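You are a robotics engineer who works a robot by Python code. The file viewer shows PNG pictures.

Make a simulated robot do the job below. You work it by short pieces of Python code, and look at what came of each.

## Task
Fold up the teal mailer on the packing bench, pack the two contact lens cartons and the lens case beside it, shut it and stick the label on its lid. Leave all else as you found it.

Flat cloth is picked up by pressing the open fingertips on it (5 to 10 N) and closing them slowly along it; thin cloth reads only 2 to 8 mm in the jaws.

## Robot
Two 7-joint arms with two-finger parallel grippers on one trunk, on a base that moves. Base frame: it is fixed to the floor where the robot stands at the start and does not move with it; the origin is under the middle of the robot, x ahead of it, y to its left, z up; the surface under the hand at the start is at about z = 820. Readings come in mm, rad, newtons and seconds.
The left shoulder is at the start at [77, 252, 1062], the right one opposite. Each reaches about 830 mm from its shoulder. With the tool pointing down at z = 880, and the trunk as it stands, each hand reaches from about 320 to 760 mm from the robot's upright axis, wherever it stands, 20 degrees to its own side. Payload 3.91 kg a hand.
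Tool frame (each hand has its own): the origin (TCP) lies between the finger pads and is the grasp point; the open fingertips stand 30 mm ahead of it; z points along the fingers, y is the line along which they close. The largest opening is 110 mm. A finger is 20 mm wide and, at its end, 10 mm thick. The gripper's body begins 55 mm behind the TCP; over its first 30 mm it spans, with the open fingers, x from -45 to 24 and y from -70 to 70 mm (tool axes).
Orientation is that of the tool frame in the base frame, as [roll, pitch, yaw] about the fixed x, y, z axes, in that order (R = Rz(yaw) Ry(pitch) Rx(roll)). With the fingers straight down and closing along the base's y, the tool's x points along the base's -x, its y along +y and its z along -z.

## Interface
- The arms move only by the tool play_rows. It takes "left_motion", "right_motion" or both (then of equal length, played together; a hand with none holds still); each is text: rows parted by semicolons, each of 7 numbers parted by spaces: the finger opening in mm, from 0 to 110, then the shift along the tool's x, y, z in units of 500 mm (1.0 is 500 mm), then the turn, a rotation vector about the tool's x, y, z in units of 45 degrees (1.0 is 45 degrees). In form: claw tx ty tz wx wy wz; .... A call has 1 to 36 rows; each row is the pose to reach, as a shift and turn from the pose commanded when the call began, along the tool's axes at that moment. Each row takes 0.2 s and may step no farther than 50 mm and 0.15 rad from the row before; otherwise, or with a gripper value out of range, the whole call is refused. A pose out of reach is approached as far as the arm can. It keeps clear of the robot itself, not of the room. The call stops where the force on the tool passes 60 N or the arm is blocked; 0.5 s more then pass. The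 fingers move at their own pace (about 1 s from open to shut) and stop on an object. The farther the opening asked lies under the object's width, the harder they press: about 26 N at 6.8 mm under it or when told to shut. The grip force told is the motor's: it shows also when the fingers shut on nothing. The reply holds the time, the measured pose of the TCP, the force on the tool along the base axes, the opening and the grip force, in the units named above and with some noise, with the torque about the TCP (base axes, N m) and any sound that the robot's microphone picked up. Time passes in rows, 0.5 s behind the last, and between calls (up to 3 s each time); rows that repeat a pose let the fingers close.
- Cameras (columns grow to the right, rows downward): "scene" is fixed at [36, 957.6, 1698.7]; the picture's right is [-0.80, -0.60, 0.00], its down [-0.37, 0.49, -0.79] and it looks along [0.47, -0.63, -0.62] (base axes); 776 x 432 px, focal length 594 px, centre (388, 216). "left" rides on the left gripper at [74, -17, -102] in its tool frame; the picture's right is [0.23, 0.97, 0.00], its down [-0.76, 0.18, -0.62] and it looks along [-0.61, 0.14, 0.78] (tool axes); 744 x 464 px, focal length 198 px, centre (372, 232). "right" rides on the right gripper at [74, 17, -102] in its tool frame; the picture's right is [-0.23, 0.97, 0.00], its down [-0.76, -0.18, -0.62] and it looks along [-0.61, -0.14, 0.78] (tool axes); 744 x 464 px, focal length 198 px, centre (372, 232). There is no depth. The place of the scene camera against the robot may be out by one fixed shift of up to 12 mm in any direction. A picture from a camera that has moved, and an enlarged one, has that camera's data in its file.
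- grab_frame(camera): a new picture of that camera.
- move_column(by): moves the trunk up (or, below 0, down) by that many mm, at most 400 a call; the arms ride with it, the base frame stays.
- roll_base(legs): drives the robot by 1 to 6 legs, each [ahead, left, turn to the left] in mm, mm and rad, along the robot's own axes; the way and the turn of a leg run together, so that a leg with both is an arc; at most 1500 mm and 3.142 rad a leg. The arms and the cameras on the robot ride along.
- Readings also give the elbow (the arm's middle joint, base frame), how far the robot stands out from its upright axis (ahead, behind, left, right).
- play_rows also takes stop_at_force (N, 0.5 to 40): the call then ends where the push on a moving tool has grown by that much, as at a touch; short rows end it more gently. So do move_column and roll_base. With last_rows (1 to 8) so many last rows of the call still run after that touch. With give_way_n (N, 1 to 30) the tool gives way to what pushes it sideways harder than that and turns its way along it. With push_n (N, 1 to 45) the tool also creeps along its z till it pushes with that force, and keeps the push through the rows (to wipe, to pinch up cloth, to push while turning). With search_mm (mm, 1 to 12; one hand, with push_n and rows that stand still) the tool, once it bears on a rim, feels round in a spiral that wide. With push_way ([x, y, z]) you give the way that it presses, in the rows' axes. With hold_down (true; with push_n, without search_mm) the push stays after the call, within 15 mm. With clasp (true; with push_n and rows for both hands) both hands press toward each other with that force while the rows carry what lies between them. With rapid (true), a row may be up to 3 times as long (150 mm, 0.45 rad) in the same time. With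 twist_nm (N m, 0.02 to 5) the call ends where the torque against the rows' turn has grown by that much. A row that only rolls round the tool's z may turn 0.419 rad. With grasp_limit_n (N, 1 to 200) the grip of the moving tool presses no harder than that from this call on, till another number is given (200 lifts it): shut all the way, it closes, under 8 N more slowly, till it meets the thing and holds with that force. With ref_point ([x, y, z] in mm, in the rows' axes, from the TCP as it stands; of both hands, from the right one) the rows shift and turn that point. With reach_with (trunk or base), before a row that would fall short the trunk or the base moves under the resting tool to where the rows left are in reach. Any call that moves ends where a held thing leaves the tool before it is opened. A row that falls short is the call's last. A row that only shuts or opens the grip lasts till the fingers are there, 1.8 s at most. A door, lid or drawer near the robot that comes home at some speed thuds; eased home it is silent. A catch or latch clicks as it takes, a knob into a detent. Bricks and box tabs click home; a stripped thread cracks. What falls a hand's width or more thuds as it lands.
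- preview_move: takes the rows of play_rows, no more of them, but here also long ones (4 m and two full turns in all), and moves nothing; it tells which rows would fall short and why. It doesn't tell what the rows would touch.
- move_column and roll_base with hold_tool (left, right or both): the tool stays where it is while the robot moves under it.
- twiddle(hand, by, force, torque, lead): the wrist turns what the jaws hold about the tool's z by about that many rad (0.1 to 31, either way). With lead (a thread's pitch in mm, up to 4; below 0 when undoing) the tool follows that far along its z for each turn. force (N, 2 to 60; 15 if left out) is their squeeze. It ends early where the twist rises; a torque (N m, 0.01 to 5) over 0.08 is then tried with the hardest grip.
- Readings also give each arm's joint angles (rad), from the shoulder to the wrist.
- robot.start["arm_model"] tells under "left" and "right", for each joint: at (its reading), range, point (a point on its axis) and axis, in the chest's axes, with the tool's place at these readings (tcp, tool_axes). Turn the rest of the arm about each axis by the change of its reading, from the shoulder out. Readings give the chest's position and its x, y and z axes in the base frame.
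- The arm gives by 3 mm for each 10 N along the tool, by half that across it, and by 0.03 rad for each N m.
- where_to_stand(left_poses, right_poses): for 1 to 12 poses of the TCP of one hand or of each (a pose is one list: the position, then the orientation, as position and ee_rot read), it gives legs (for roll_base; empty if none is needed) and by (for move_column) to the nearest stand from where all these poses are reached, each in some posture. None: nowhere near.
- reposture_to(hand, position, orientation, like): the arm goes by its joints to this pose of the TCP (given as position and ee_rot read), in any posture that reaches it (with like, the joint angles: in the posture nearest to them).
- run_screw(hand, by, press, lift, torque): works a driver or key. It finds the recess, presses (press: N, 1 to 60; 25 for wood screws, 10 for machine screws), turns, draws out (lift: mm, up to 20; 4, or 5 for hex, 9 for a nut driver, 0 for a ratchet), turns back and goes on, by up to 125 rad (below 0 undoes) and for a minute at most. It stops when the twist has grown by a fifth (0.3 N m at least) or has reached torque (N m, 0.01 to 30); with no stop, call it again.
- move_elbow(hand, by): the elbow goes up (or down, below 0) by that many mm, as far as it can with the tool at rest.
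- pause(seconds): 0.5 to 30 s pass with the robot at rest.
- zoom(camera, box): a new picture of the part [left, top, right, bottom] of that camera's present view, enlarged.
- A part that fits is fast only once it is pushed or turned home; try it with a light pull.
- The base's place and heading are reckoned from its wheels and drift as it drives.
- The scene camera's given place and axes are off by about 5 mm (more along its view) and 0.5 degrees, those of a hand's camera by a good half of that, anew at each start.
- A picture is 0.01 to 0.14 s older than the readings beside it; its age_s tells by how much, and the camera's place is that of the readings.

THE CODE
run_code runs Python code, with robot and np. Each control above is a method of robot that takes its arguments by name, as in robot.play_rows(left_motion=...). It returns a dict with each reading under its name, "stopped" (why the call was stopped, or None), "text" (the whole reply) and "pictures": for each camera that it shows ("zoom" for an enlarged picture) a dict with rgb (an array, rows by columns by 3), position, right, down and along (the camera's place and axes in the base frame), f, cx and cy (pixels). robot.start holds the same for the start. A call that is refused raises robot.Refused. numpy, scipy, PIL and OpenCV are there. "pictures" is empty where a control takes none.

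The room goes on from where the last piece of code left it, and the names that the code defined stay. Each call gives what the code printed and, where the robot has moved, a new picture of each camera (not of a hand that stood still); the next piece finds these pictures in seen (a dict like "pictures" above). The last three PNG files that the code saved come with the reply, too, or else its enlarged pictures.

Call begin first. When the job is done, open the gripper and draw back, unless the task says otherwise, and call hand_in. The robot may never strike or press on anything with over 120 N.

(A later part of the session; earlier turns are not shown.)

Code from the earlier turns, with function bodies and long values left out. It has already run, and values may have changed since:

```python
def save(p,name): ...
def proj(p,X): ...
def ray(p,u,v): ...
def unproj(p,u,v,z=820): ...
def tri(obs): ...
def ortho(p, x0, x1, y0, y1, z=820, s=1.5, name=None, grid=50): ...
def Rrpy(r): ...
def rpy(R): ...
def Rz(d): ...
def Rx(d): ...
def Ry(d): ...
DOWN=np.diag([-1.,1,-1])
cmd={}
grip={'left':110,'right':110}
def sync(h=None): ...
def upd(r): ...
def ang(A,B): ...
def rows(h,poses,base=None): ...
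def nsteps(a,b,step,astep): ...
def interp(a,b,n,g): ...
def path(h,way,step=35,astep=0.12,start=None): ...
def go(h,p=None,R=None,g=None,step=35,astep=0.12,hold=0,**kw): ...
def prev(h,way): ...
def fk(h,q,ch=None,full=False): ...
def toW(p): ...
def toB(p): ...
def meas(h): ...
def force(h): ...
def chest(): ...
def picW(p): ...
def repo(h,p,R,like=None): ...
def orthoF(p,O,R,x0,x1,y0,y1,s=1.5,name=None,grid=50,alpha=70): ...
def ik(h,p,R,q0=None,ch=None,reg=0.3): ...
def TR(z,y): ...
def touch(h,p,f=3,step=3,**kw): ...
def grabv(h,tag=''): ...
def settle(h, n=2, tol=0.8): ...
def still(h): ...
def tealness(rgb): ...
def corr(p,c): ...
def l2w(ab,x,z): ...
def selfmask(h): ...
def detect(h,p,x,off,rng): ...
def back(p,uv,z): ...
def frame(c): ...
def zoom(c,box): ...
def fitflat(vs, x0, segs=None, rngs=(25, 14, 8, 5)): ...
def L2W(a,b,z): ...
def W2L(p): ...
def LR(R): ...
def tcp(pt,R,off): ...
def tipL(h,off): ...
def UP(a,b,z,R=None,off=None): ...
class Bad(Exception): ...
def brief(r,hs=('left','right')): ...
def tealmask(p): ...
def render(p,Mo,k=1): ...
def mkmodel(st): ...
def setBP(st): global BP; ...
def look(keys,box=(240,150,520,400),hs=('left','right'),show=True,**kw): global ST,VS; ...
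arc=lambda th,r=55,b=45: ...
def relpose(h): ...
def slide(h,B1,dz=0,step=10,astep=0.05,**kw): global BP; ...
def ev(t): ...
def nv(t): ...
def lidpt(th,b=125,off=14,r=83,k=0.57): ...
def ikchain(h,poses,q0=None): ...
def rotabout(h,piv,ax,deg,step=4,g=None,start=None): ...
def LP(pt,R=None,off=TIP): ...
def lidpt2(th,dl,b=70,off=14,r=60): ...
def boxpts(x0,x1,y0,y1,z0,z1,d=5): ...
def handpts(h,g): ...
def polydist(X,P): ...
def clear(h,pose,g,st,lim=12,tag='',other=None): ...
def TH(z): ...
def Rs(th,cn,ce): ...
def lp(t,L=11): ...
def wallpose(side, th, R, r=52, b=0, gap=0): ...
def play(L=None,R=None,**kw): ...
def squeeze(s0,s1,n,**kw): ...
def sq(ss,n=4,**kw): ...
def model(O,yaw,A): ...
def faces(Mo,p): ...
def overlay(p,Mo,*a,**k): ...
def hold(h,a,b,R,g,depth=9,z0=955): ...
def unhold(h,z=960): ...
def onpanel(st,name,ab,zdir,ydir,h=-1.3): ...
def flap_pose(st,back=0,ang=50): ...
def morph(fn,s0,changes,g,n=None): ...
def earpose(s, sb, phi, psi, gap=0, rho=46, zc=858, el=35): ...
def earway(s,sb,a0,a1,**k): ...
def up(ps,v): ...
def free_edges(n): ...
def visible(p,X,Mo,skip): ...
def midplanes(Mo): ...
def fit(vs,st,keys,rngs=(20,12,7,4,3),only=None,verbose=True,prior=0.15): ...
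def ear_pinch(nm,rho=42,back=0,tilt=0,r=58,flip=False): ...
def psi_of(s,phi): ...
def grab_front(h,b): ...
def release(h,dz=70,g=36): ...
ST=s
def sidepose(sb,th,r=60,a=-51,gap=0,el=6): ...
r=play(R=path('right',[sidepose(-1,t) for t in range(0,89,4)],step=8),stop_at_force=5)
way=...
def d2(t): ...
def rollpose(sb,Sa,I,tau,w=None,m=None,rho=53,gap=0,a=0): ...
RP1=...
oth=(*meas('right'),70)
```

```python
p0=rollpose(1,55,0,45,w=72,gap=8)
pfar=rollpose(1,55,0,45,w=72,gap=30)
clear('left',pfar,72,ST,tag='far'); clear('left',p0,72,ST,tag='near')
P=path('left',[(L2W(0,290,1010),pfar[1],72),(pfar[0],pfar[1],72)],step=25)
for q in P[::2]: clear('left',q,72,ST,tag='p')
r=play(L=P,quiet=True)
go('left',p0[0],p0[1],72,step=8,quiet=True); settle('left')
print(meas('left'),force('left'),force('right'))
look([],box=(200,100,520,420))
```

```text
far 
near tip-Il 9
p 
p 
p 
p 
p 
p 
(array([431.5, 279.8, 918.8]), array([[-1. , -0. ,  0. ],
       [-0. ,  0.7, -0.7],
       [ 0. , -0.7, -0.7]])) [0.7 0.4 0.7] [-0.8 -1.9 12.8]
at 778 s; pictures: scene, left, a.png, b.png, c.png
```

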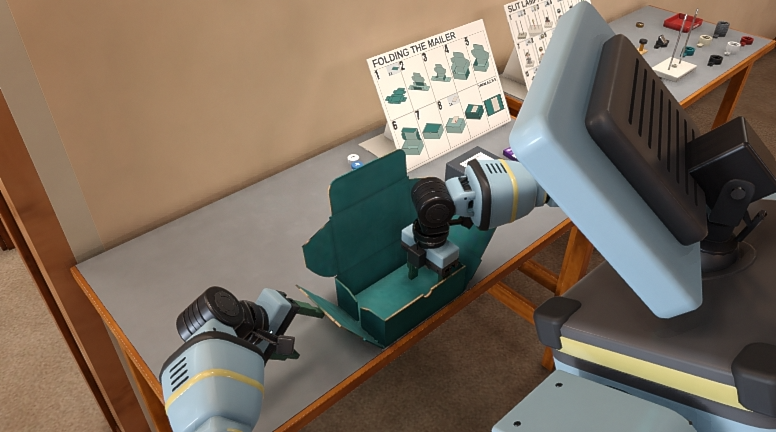

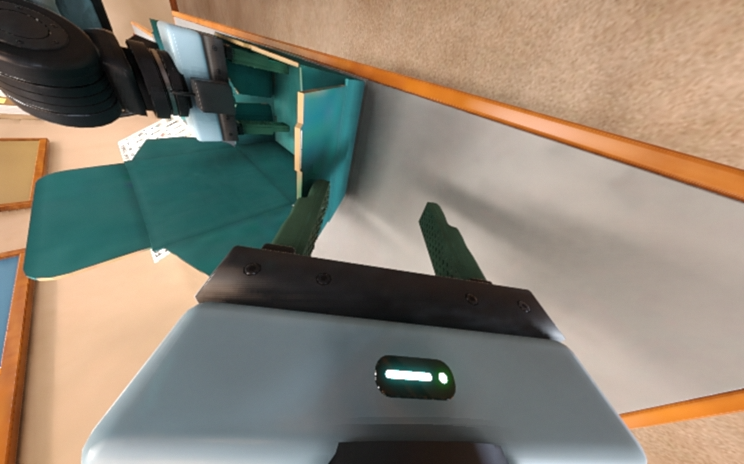

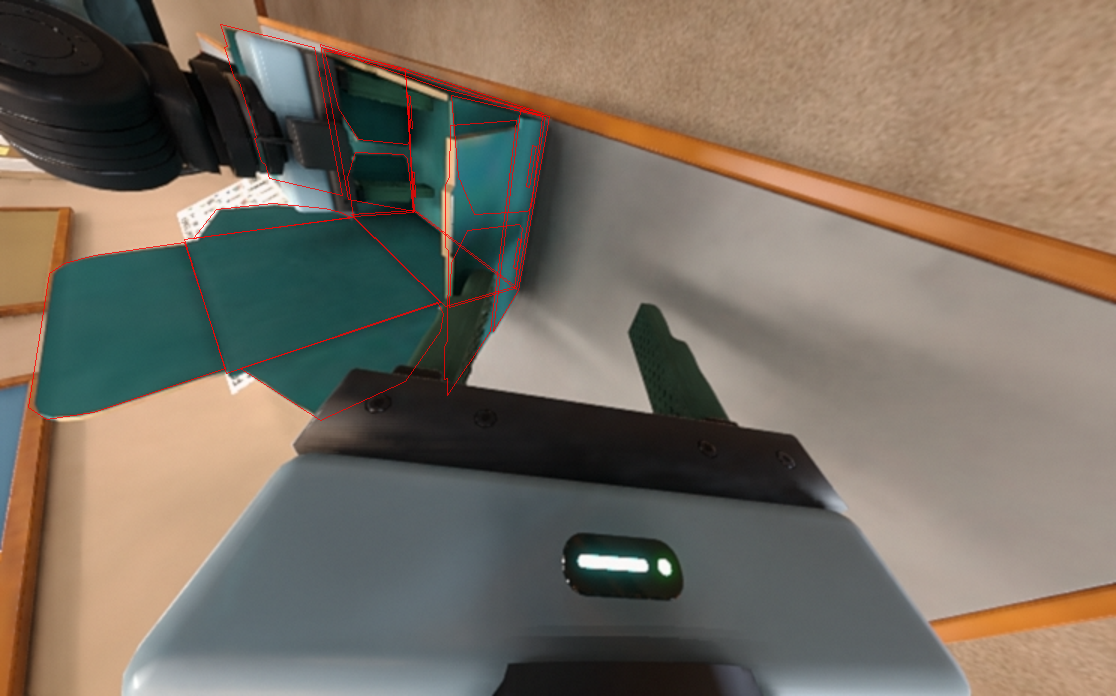

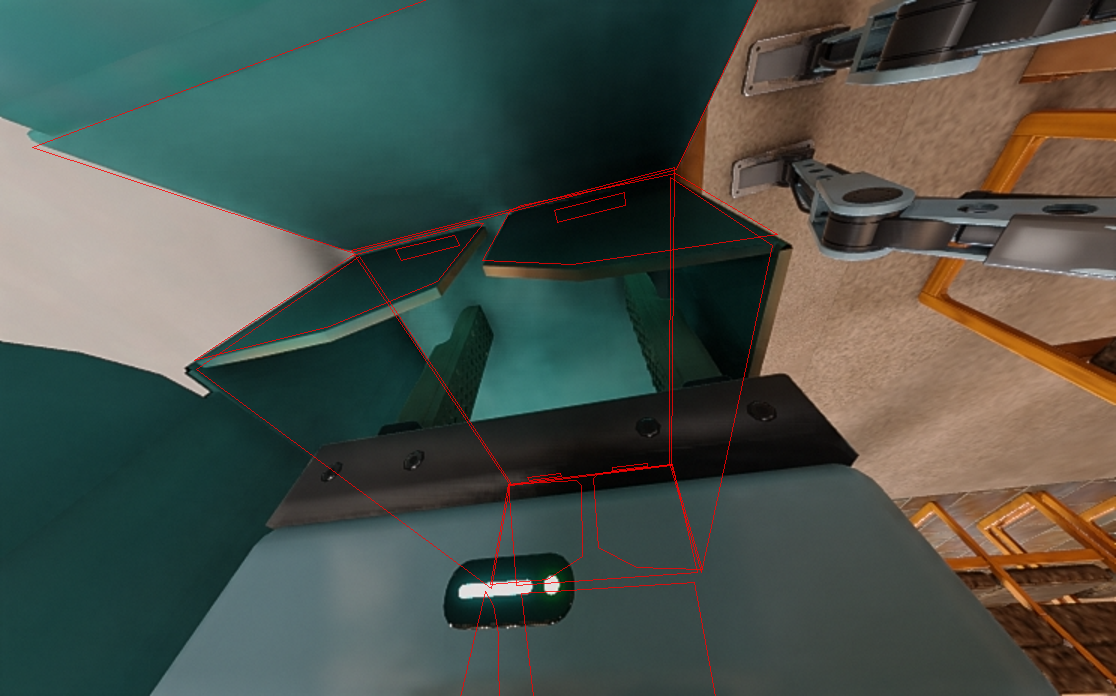

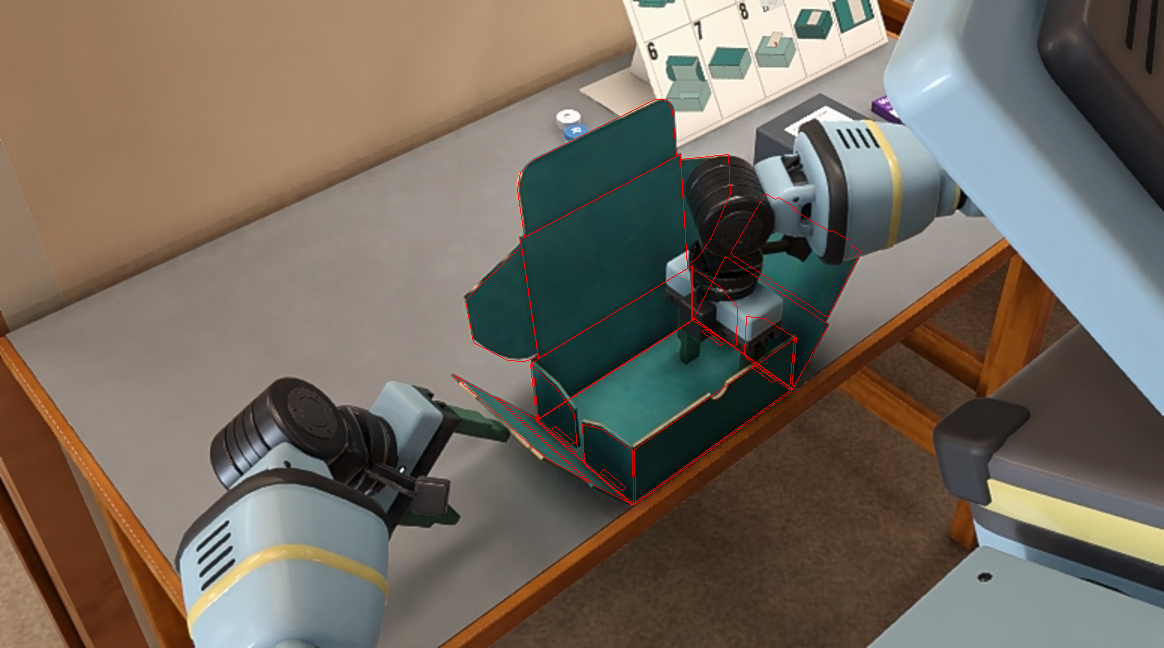

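```python
way=[rollpose(1,Sa,I,tau,w=72) for Sa,I,tau in [(55,0,45)]+RP1[1:7]]
P=path('left',way,step=8,astep=0.05)
print(len(P))
r=play(L=P,stop_at_force=10)
print(r['stopped'],force('left'),force('right'))
ST.update(Sl=89,Il=30)
look(['Sl','Il'],box=(200,100,520,420))
```

```text
19
t=784 stop=None
  left p=[435.3 169.1 960.6] F=[-0.3  2.3  0.3] open=72.0 gf=0.0 dp=[ 0.4  1.9 -0.9] da=0.4
None [-0.3  2.3  0.3] [-1.1 -2.9 10.3]
Sl=91.1(0.7) Il=27.4(2.3) n=280 ridge=36 med=0.77
at 784 s; pictures: scene, left, a.png, b.png, c.png
```

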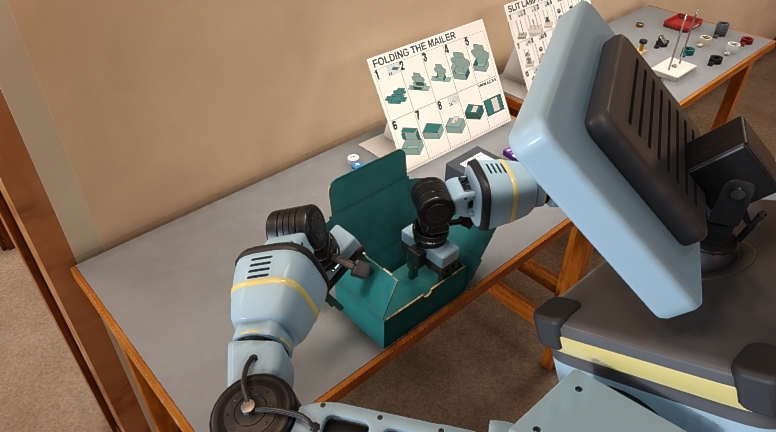

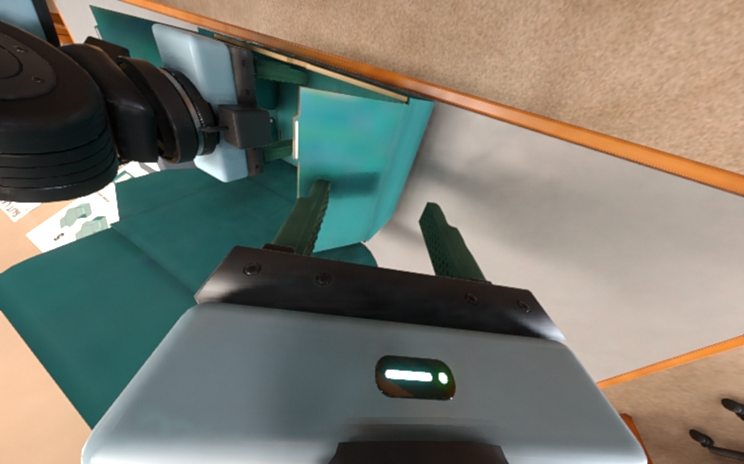

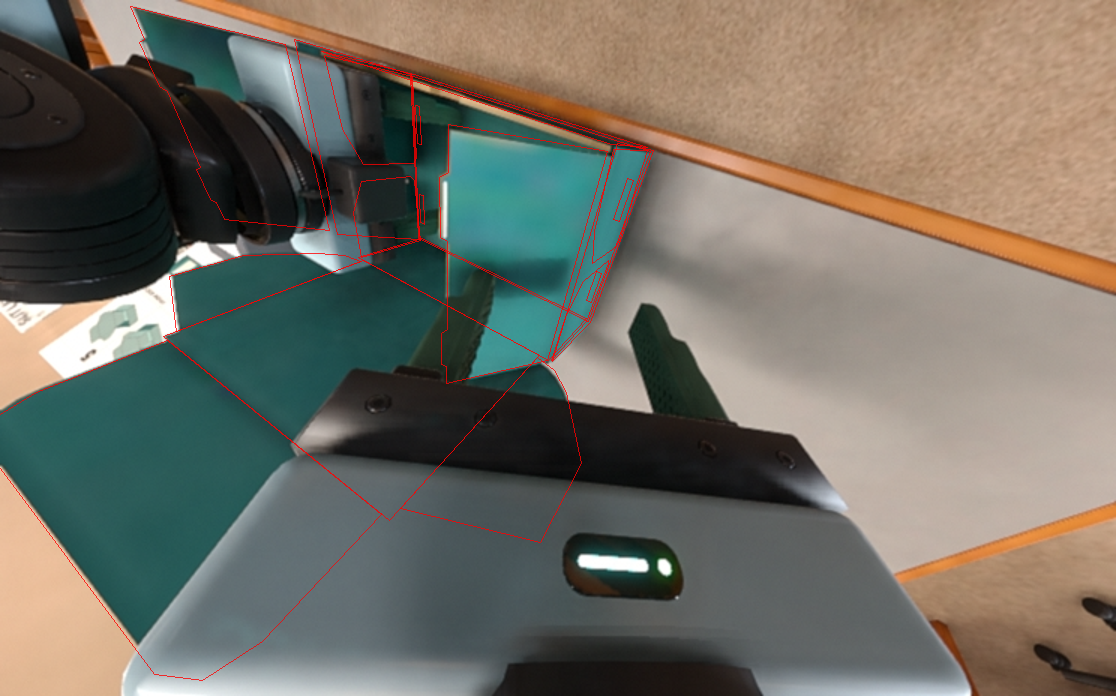

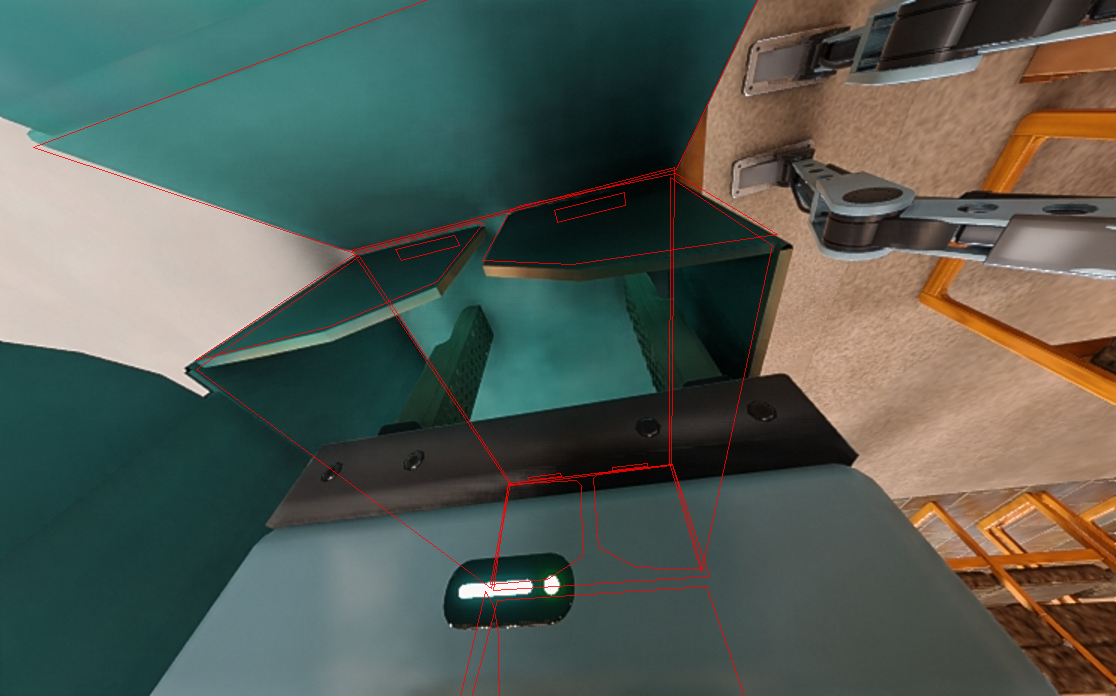

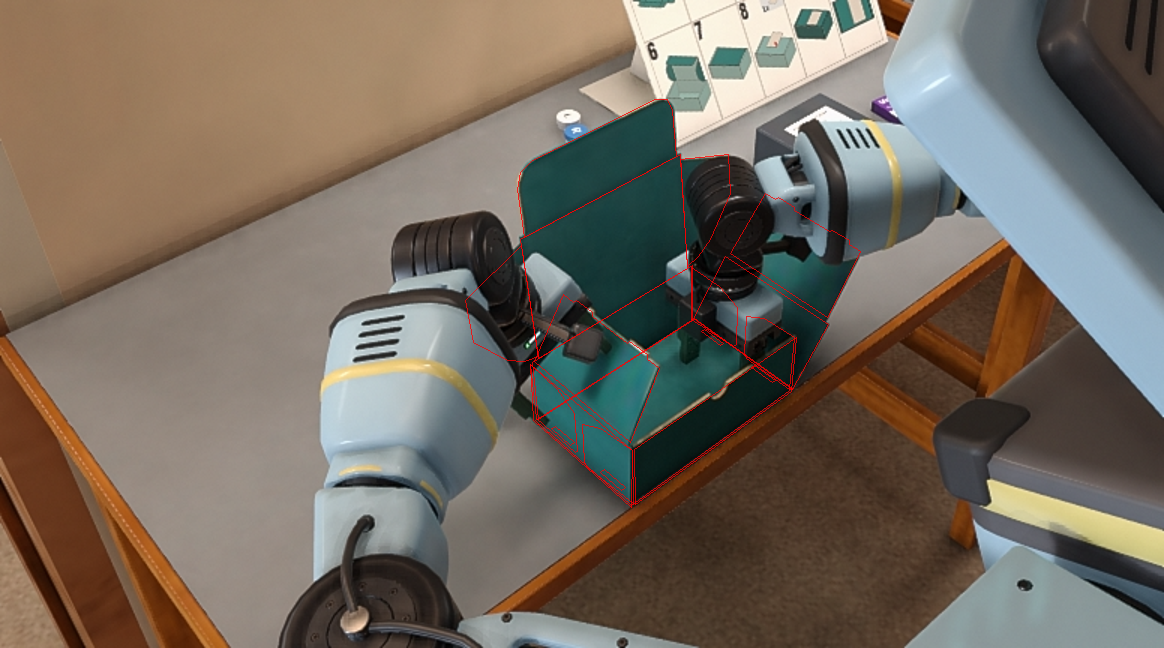

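```python
way=[rollpose(1,Sa,I,tau,w=72) for Sa,I,tau in RP1[7:12]]
P=path('left',way,step=6,astep=0.05)
print(len(P))
r=play(L=P,stop_at_force=8)
print(r['stopped'],force('left'),force('right'))
ST.update(Sl=89,Il=80)
look(['Sl','Il','F'],box=(280,200,480,380))
Mo=mkmodel(ST); print(np.round([W2L(q) for q in Mo['Il']],1))
```

```text
10
t=786 stop=None
  left p=[434.3 132.7 929.9] F=[-1.5  0.3  1.6] open=72.2 gf=0.1 dp=[-1.2 -0.1  1.3] da=0.3
None [-1.5  0.3  1.6] [-0.1 -1.1 10.7]
Sl=89.3(0.2) Il=73.4(0.8) F=92.3(0.2) n=229 ridge=41 med=0.58
[[-66.5 105.1 901.1]
 [-63.5  35.4 922.8]
 [-49.   35.4 922.8]
 [-47.   32.5 923.7]
 [-25.   32.5 923.7]
 [-23.   35.4 922.8]
 [ 23.   35.4 922.8]
 [ 25.   32.5 923.7]
 [ 47.   32.5 923.7]
 [ 49.   35.4 922.8]
 [ 63.5  35.4 922.8]
 [ 66.5 105.1 901.1]]
at 787 s; pictures: scene, left, a.png, b.png, c.png
```

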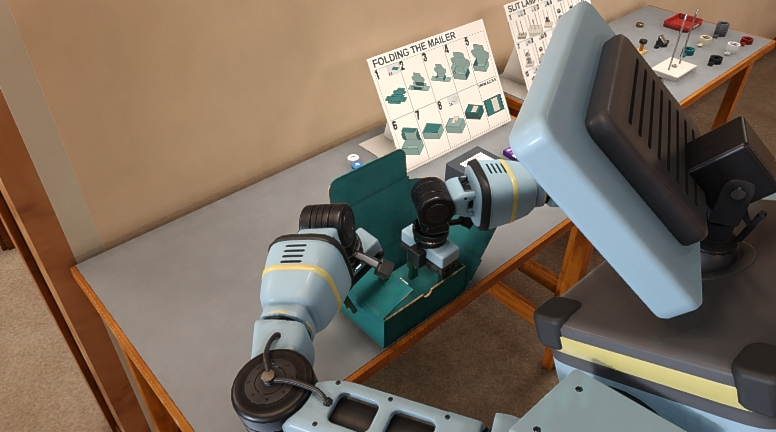

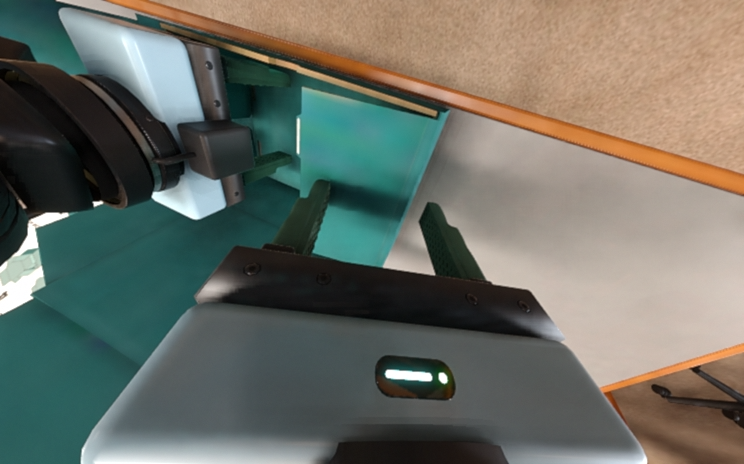

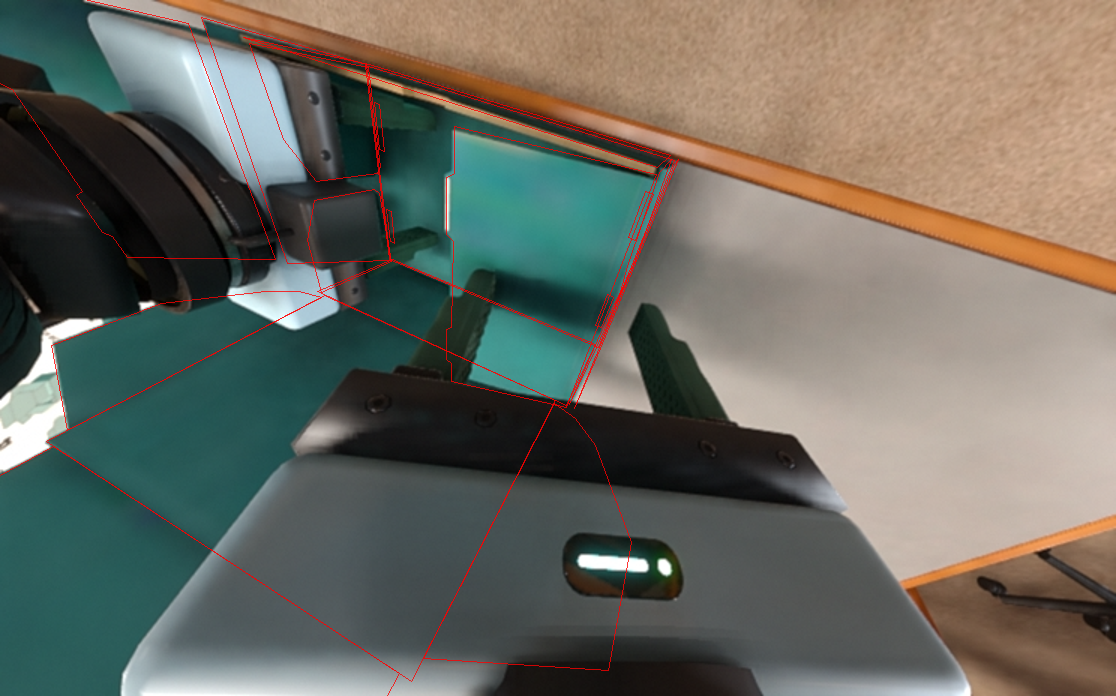

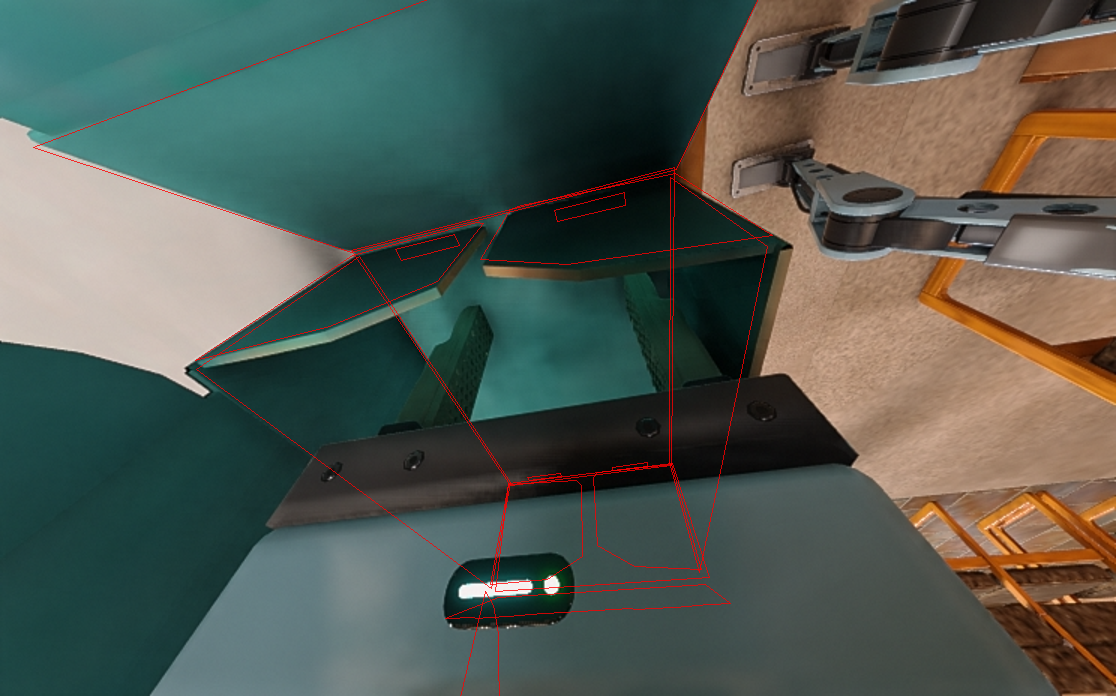

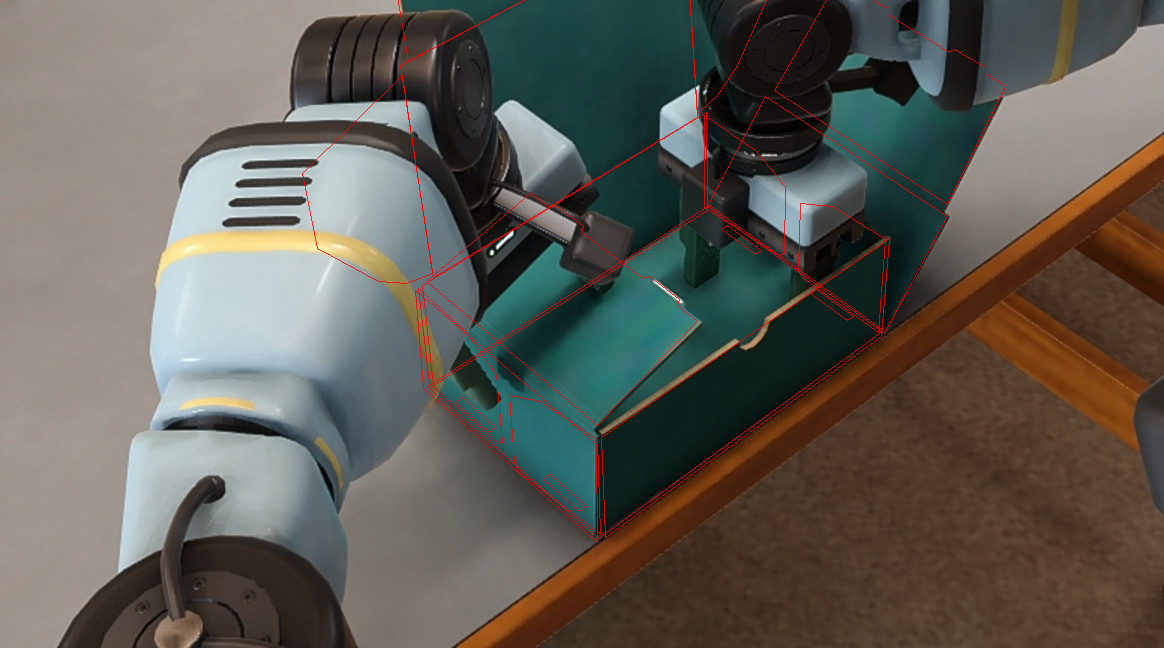

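```python
way=[rollpose(1,89,90,20,w=72)]+[rollpose(1,89,I,tau,m=m) for I,tau,m in [(100,19,7),(110,18,4),(120,16,3)]]
def rows_open(h,way,step=6,astep=0.05):
    # interpolate pose and opening together
    a=cmd[h]; g0=grip[h]; out=[]
    for p,R,g in way:
        n=nsteps(a,(p,R),step,astep)
        if abs(g-g0)>0.01: n=max(1,min(n,int(abs(g-g0)//3.01)))
        I_=interp(a,(p,R),n,g)
        for k,q in enumerate(I_): out.append((q[0],q[1],g0+(g-g0)*(k+1)/len(I_)))
        a=(p,R); g0=g
    return out
P=rows_open('left',way)
print([round(q[2],1) for q in P])
r=play(L=P,stop_at_force=7)
print(r['stopped'],force('left'),force('right'))
ST.update(Sl=89,Il=115,F=90)
look(['Sl','Il'],box=(280,200,480,380))
```

```text
[72.0, 72.0, 68.1, 62.8, 57.8]
t=789 stop=None
  left p=[436.6 128.8 897.6] F=[-0.9 -1.2  1.4] open=57.9 gf=0.7 dp=[1.  1.1 0.7] da=0.5
None [-0.9 -1.2  1.4] [-0.1 -0.5 10.7]
Sl=87.9(0.3) Il=116.4(0.4) n=158 ridge=23 med=0.75
at 789 s; pictures: scene, left, a.png, b.png, c.png
```

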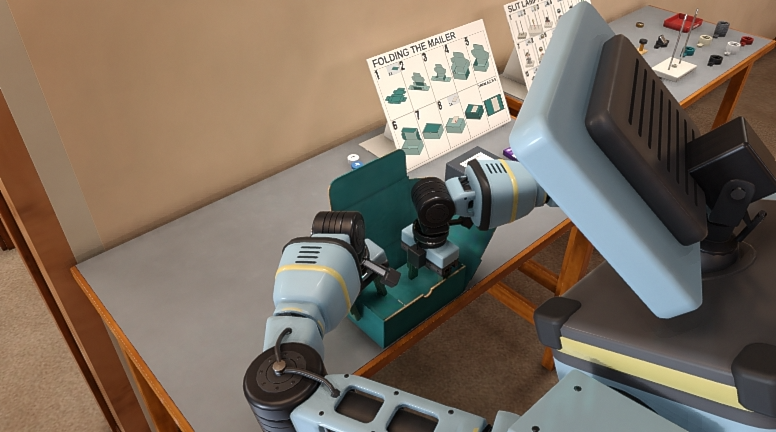

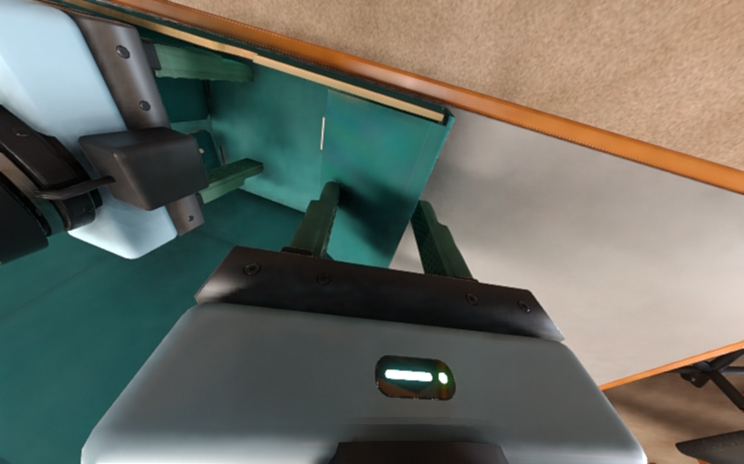

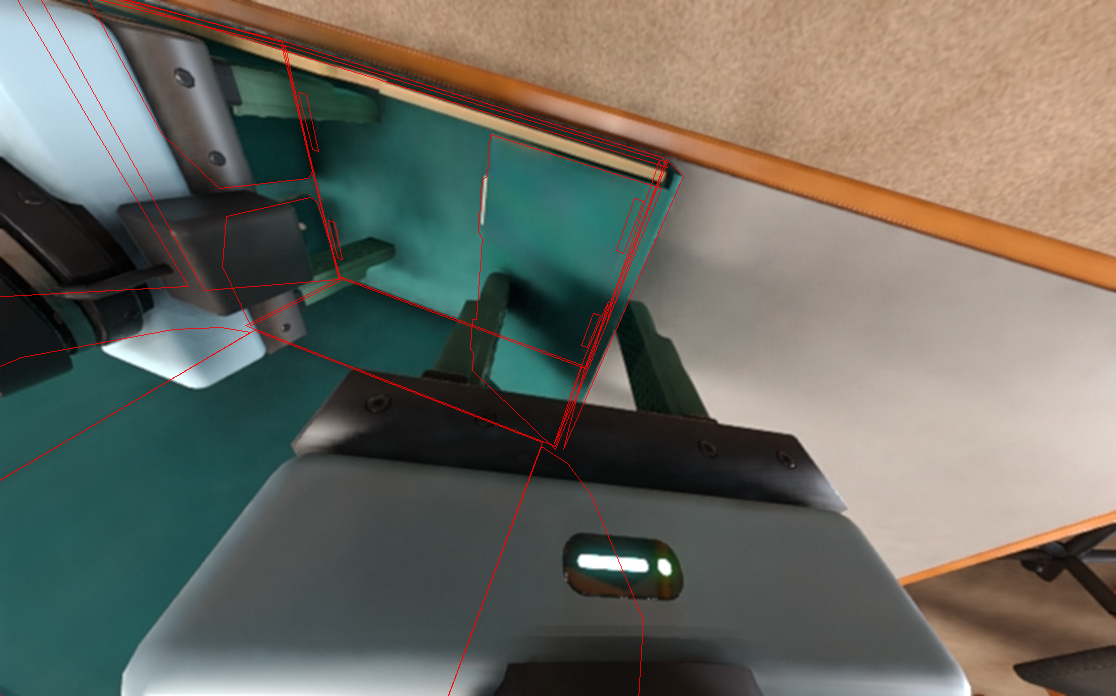

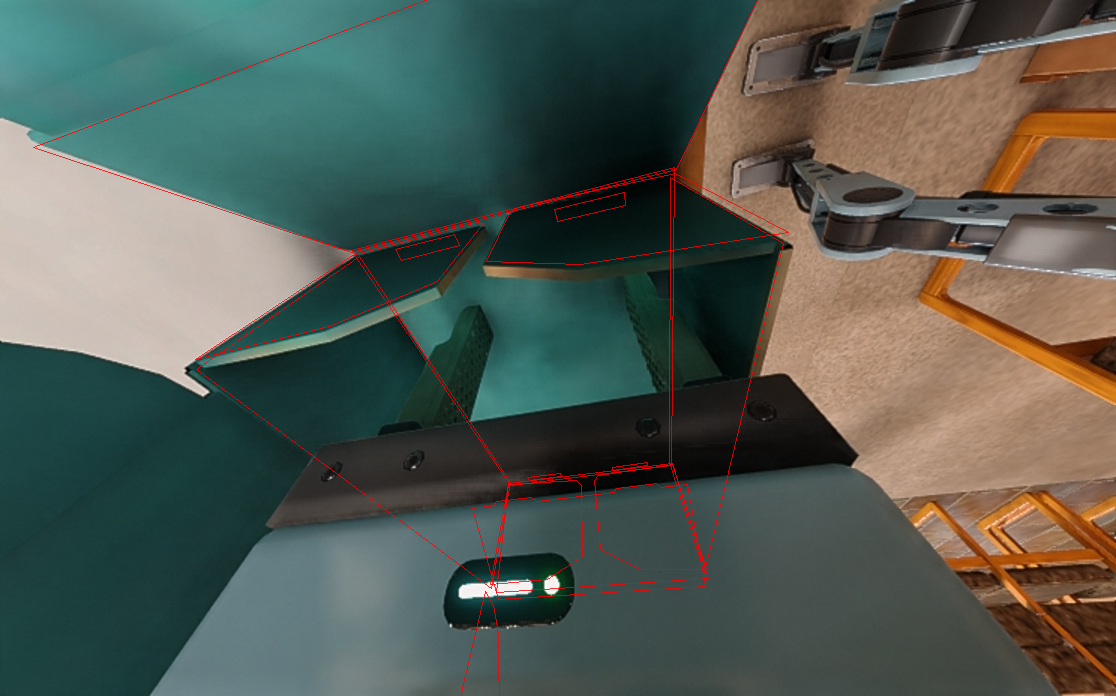

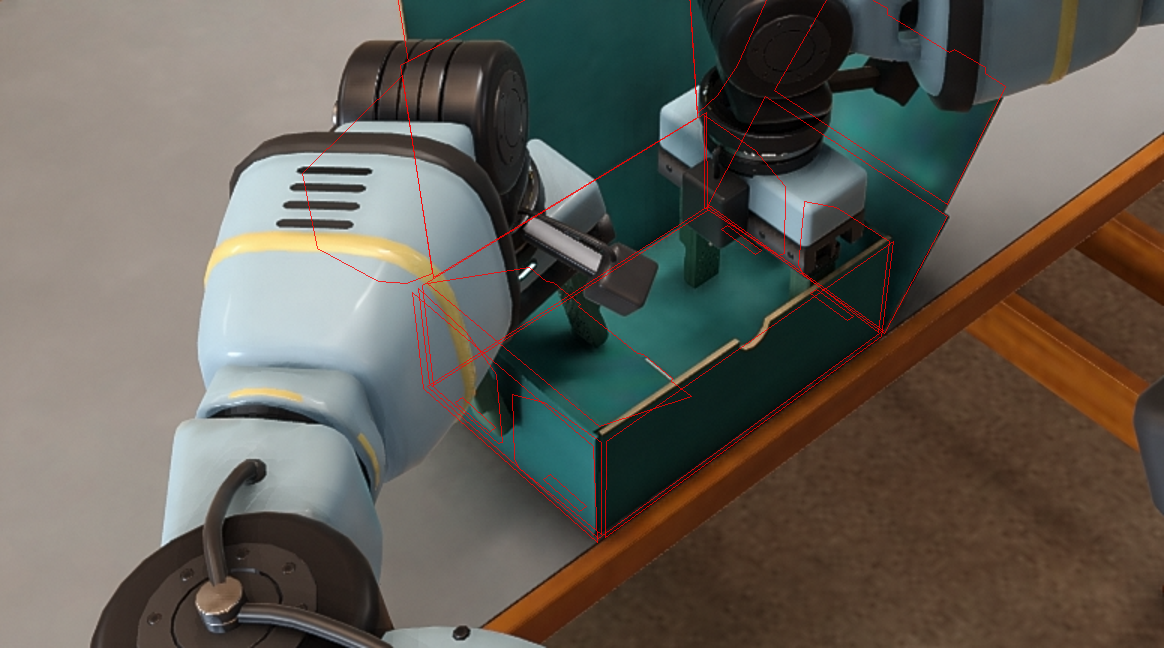

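```python
way=[rollpose(1,89,I,tau,m=m) for I,tau,m in [(130,14,2.5),(140,11,2.2),(150,8,2),(160,5.5,1.7),(170,3,1.5)]]
P=rows_open('left',way,step=5)
print([round(q[2],1) for q in P])
r=play(L=P+[P[-1]]*2,stop_at_force=8)
print(r['stopped'],force('left'),force('right')); print(r['text'])
ST.update(Sl=89,Il=168)
look([],box=(280,200,480,380))
```

```text
[51.9, 48.4, 44.9, 41.0, 37.1, 28.5, 19.5]
t=791 stop=TOUCH stopped in row 3 (left hand): th
  left p=[435.2 129.6 888.9] F=[-0.4  3.  -0.8] open=43.9 gf=3.2 dp=[-0.3  0.2  0.6] da=0.3
stopped in row 3 (left hand): the force on the tool changed by as much as was asked; the commanded pose now lies on the row's line, as far along as the tool got [-0.4  3.  -0.8] [-0.5 -1.5  1.2]
time: 790.6
left_position: [517.8, 370.4, 888.9]
left_ee_rot: [-2.924, 0.003, 2.961]
left_force: [0.2, 3.0, -0.8]
left_ft_torque: [0.04, -0.04, 0.0]
left_opening: 43.9
left_finger_force: 3.2
left_joint angles: [1.833, 0.457, -1.473, 1.417, 1.518, -1.374, 0.962]
left_elbow: [373.5, 680.3, 1086.2]
right_position: [481.2, 218.7, 852.7]
right_ee_rot: [3.14, 0.0, -1.753]
right_force: [-0.8, -1.4, 1.2]
right_ft_torque: [-0.04, 0.06, 0.0]
right_opening: 69.6
right_finger_force: 0.0
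right_joint angles: [1.78, 0.251, -1.485, 1.29, 1.332, -1.527, -0.555]
right_elbow: [252.9, 10.2, 1063.5]
left joints allow a turn about the tool's z of: [3.84, -2.094]
trunk travel left (down, up): [-406.0, 108.0]
robot x, y, heading: [-62.6, 386.9, -0.205]
stands out: [623.0, 289.0, 443.0, 375.0]
chest position: [-18.3, 380.2, 1152.5]
chest axes: [[0.8793, -0.1784, -0.4416], [0.1988, 0.98, -0.0001], [0.4328, -0.0877, 0.8972]]
stops so far: 2, the hardest at 94 N
at 791 s; pictures: scene, left, a.png, b.png, c.png
```

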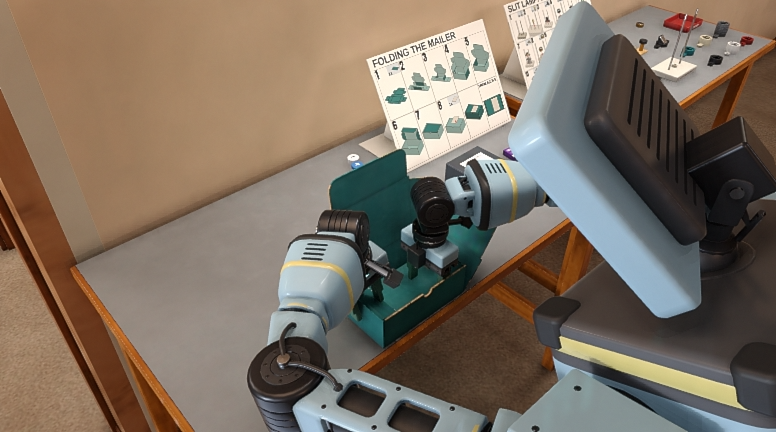

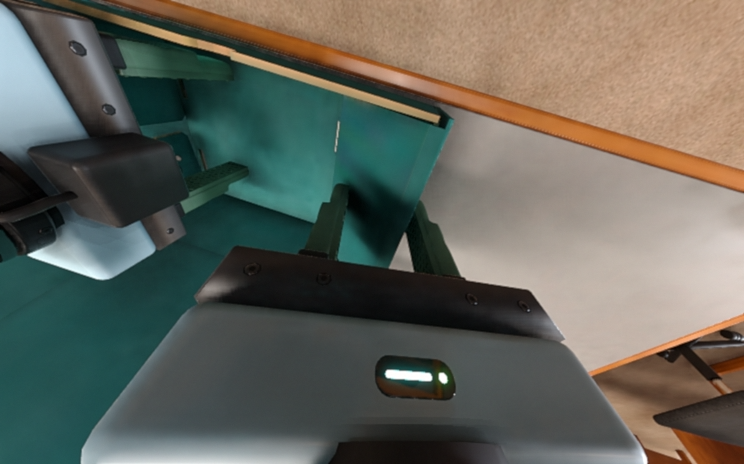

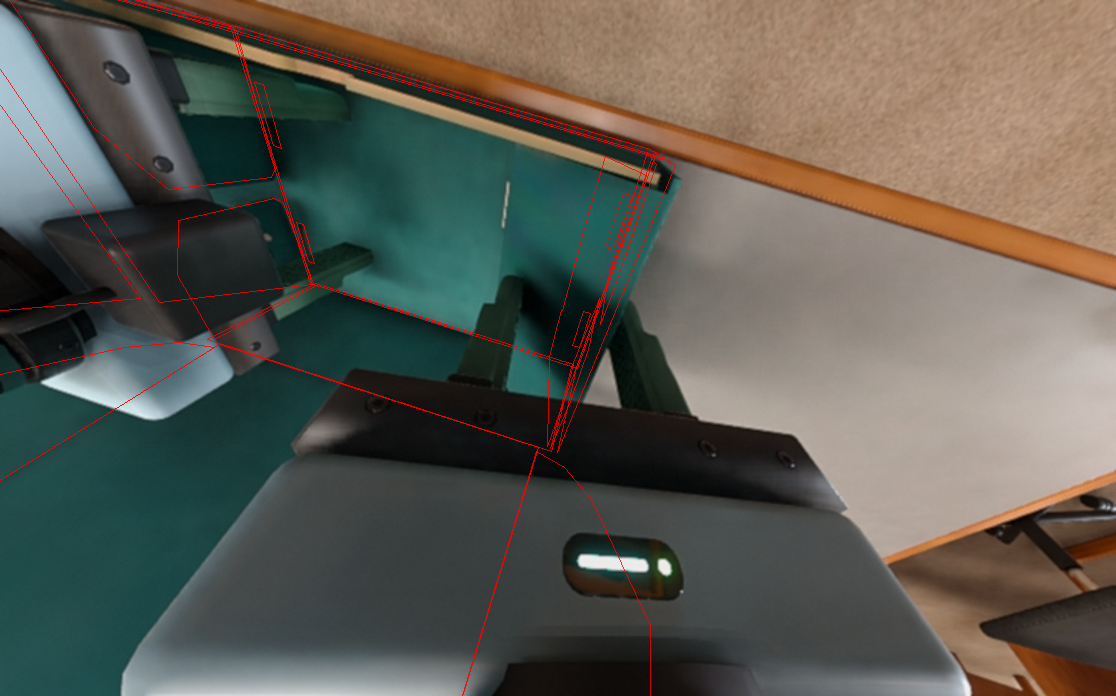

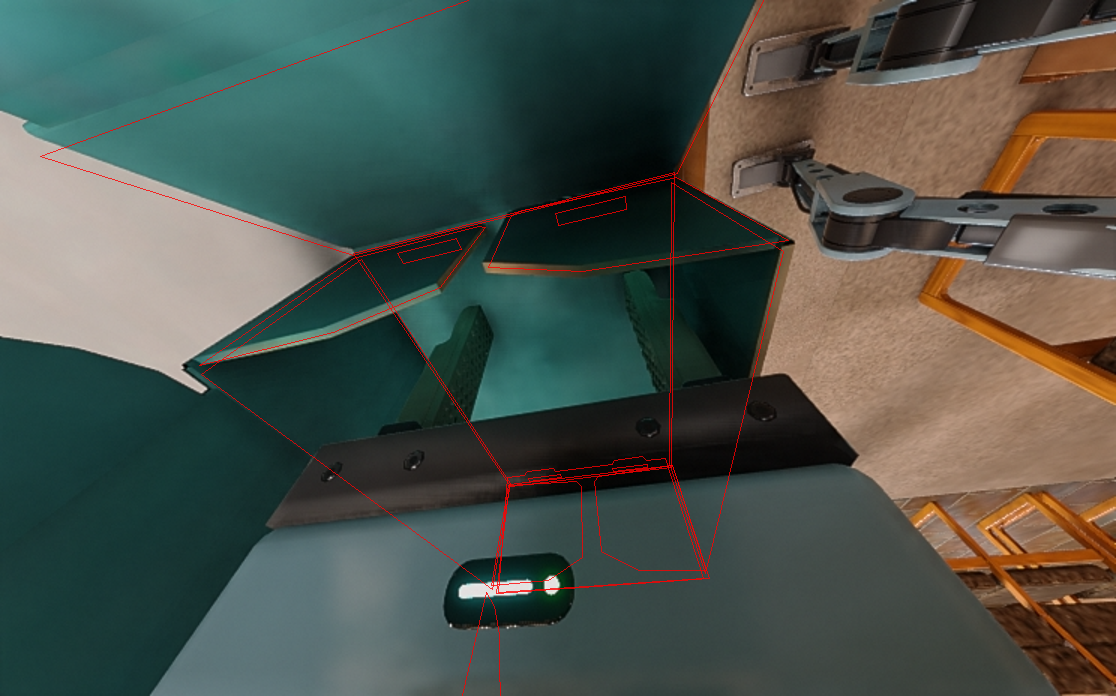

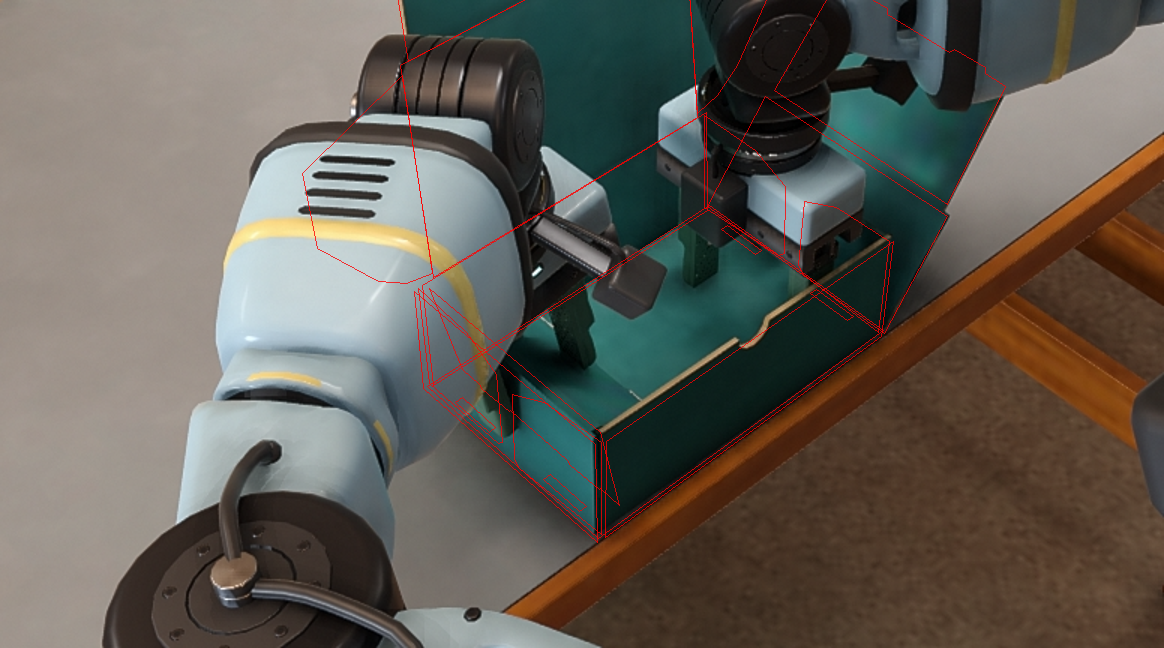

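```python
print(meas('right'),cmd['right'][0],W2L(meas('right')[0]))
ST.update(Il=135)
look(['x','y','yaw','Sl','Il','Sr'],box=(280,200,480,380))
print(force('left'),force('right'),W2L(meas('left')[0]))
```

```text
(array([429.4, -26.4, 852.6]), array([[ 0., -1., -0.],
       [-1., -0., -0.],
       [ 0.,  0., -1.]])) [429.5 -26.4 852.7] [ -9.  -60.9 852.6]
x=437.8(0.2) y=32.9(0.2) yaw=1.1(0.1) Sl=86.6(0.4) Il=133.0(0.5) Sr=53.7(0.5) n=149 ridge=25 med=0.57
[-1.1  1.3  1.1] [ 0.9 -0.5  2.8] [  1.   96.1 889.1]
at 792 s; pictures: scene, left, a.png, b.png, c.png
```

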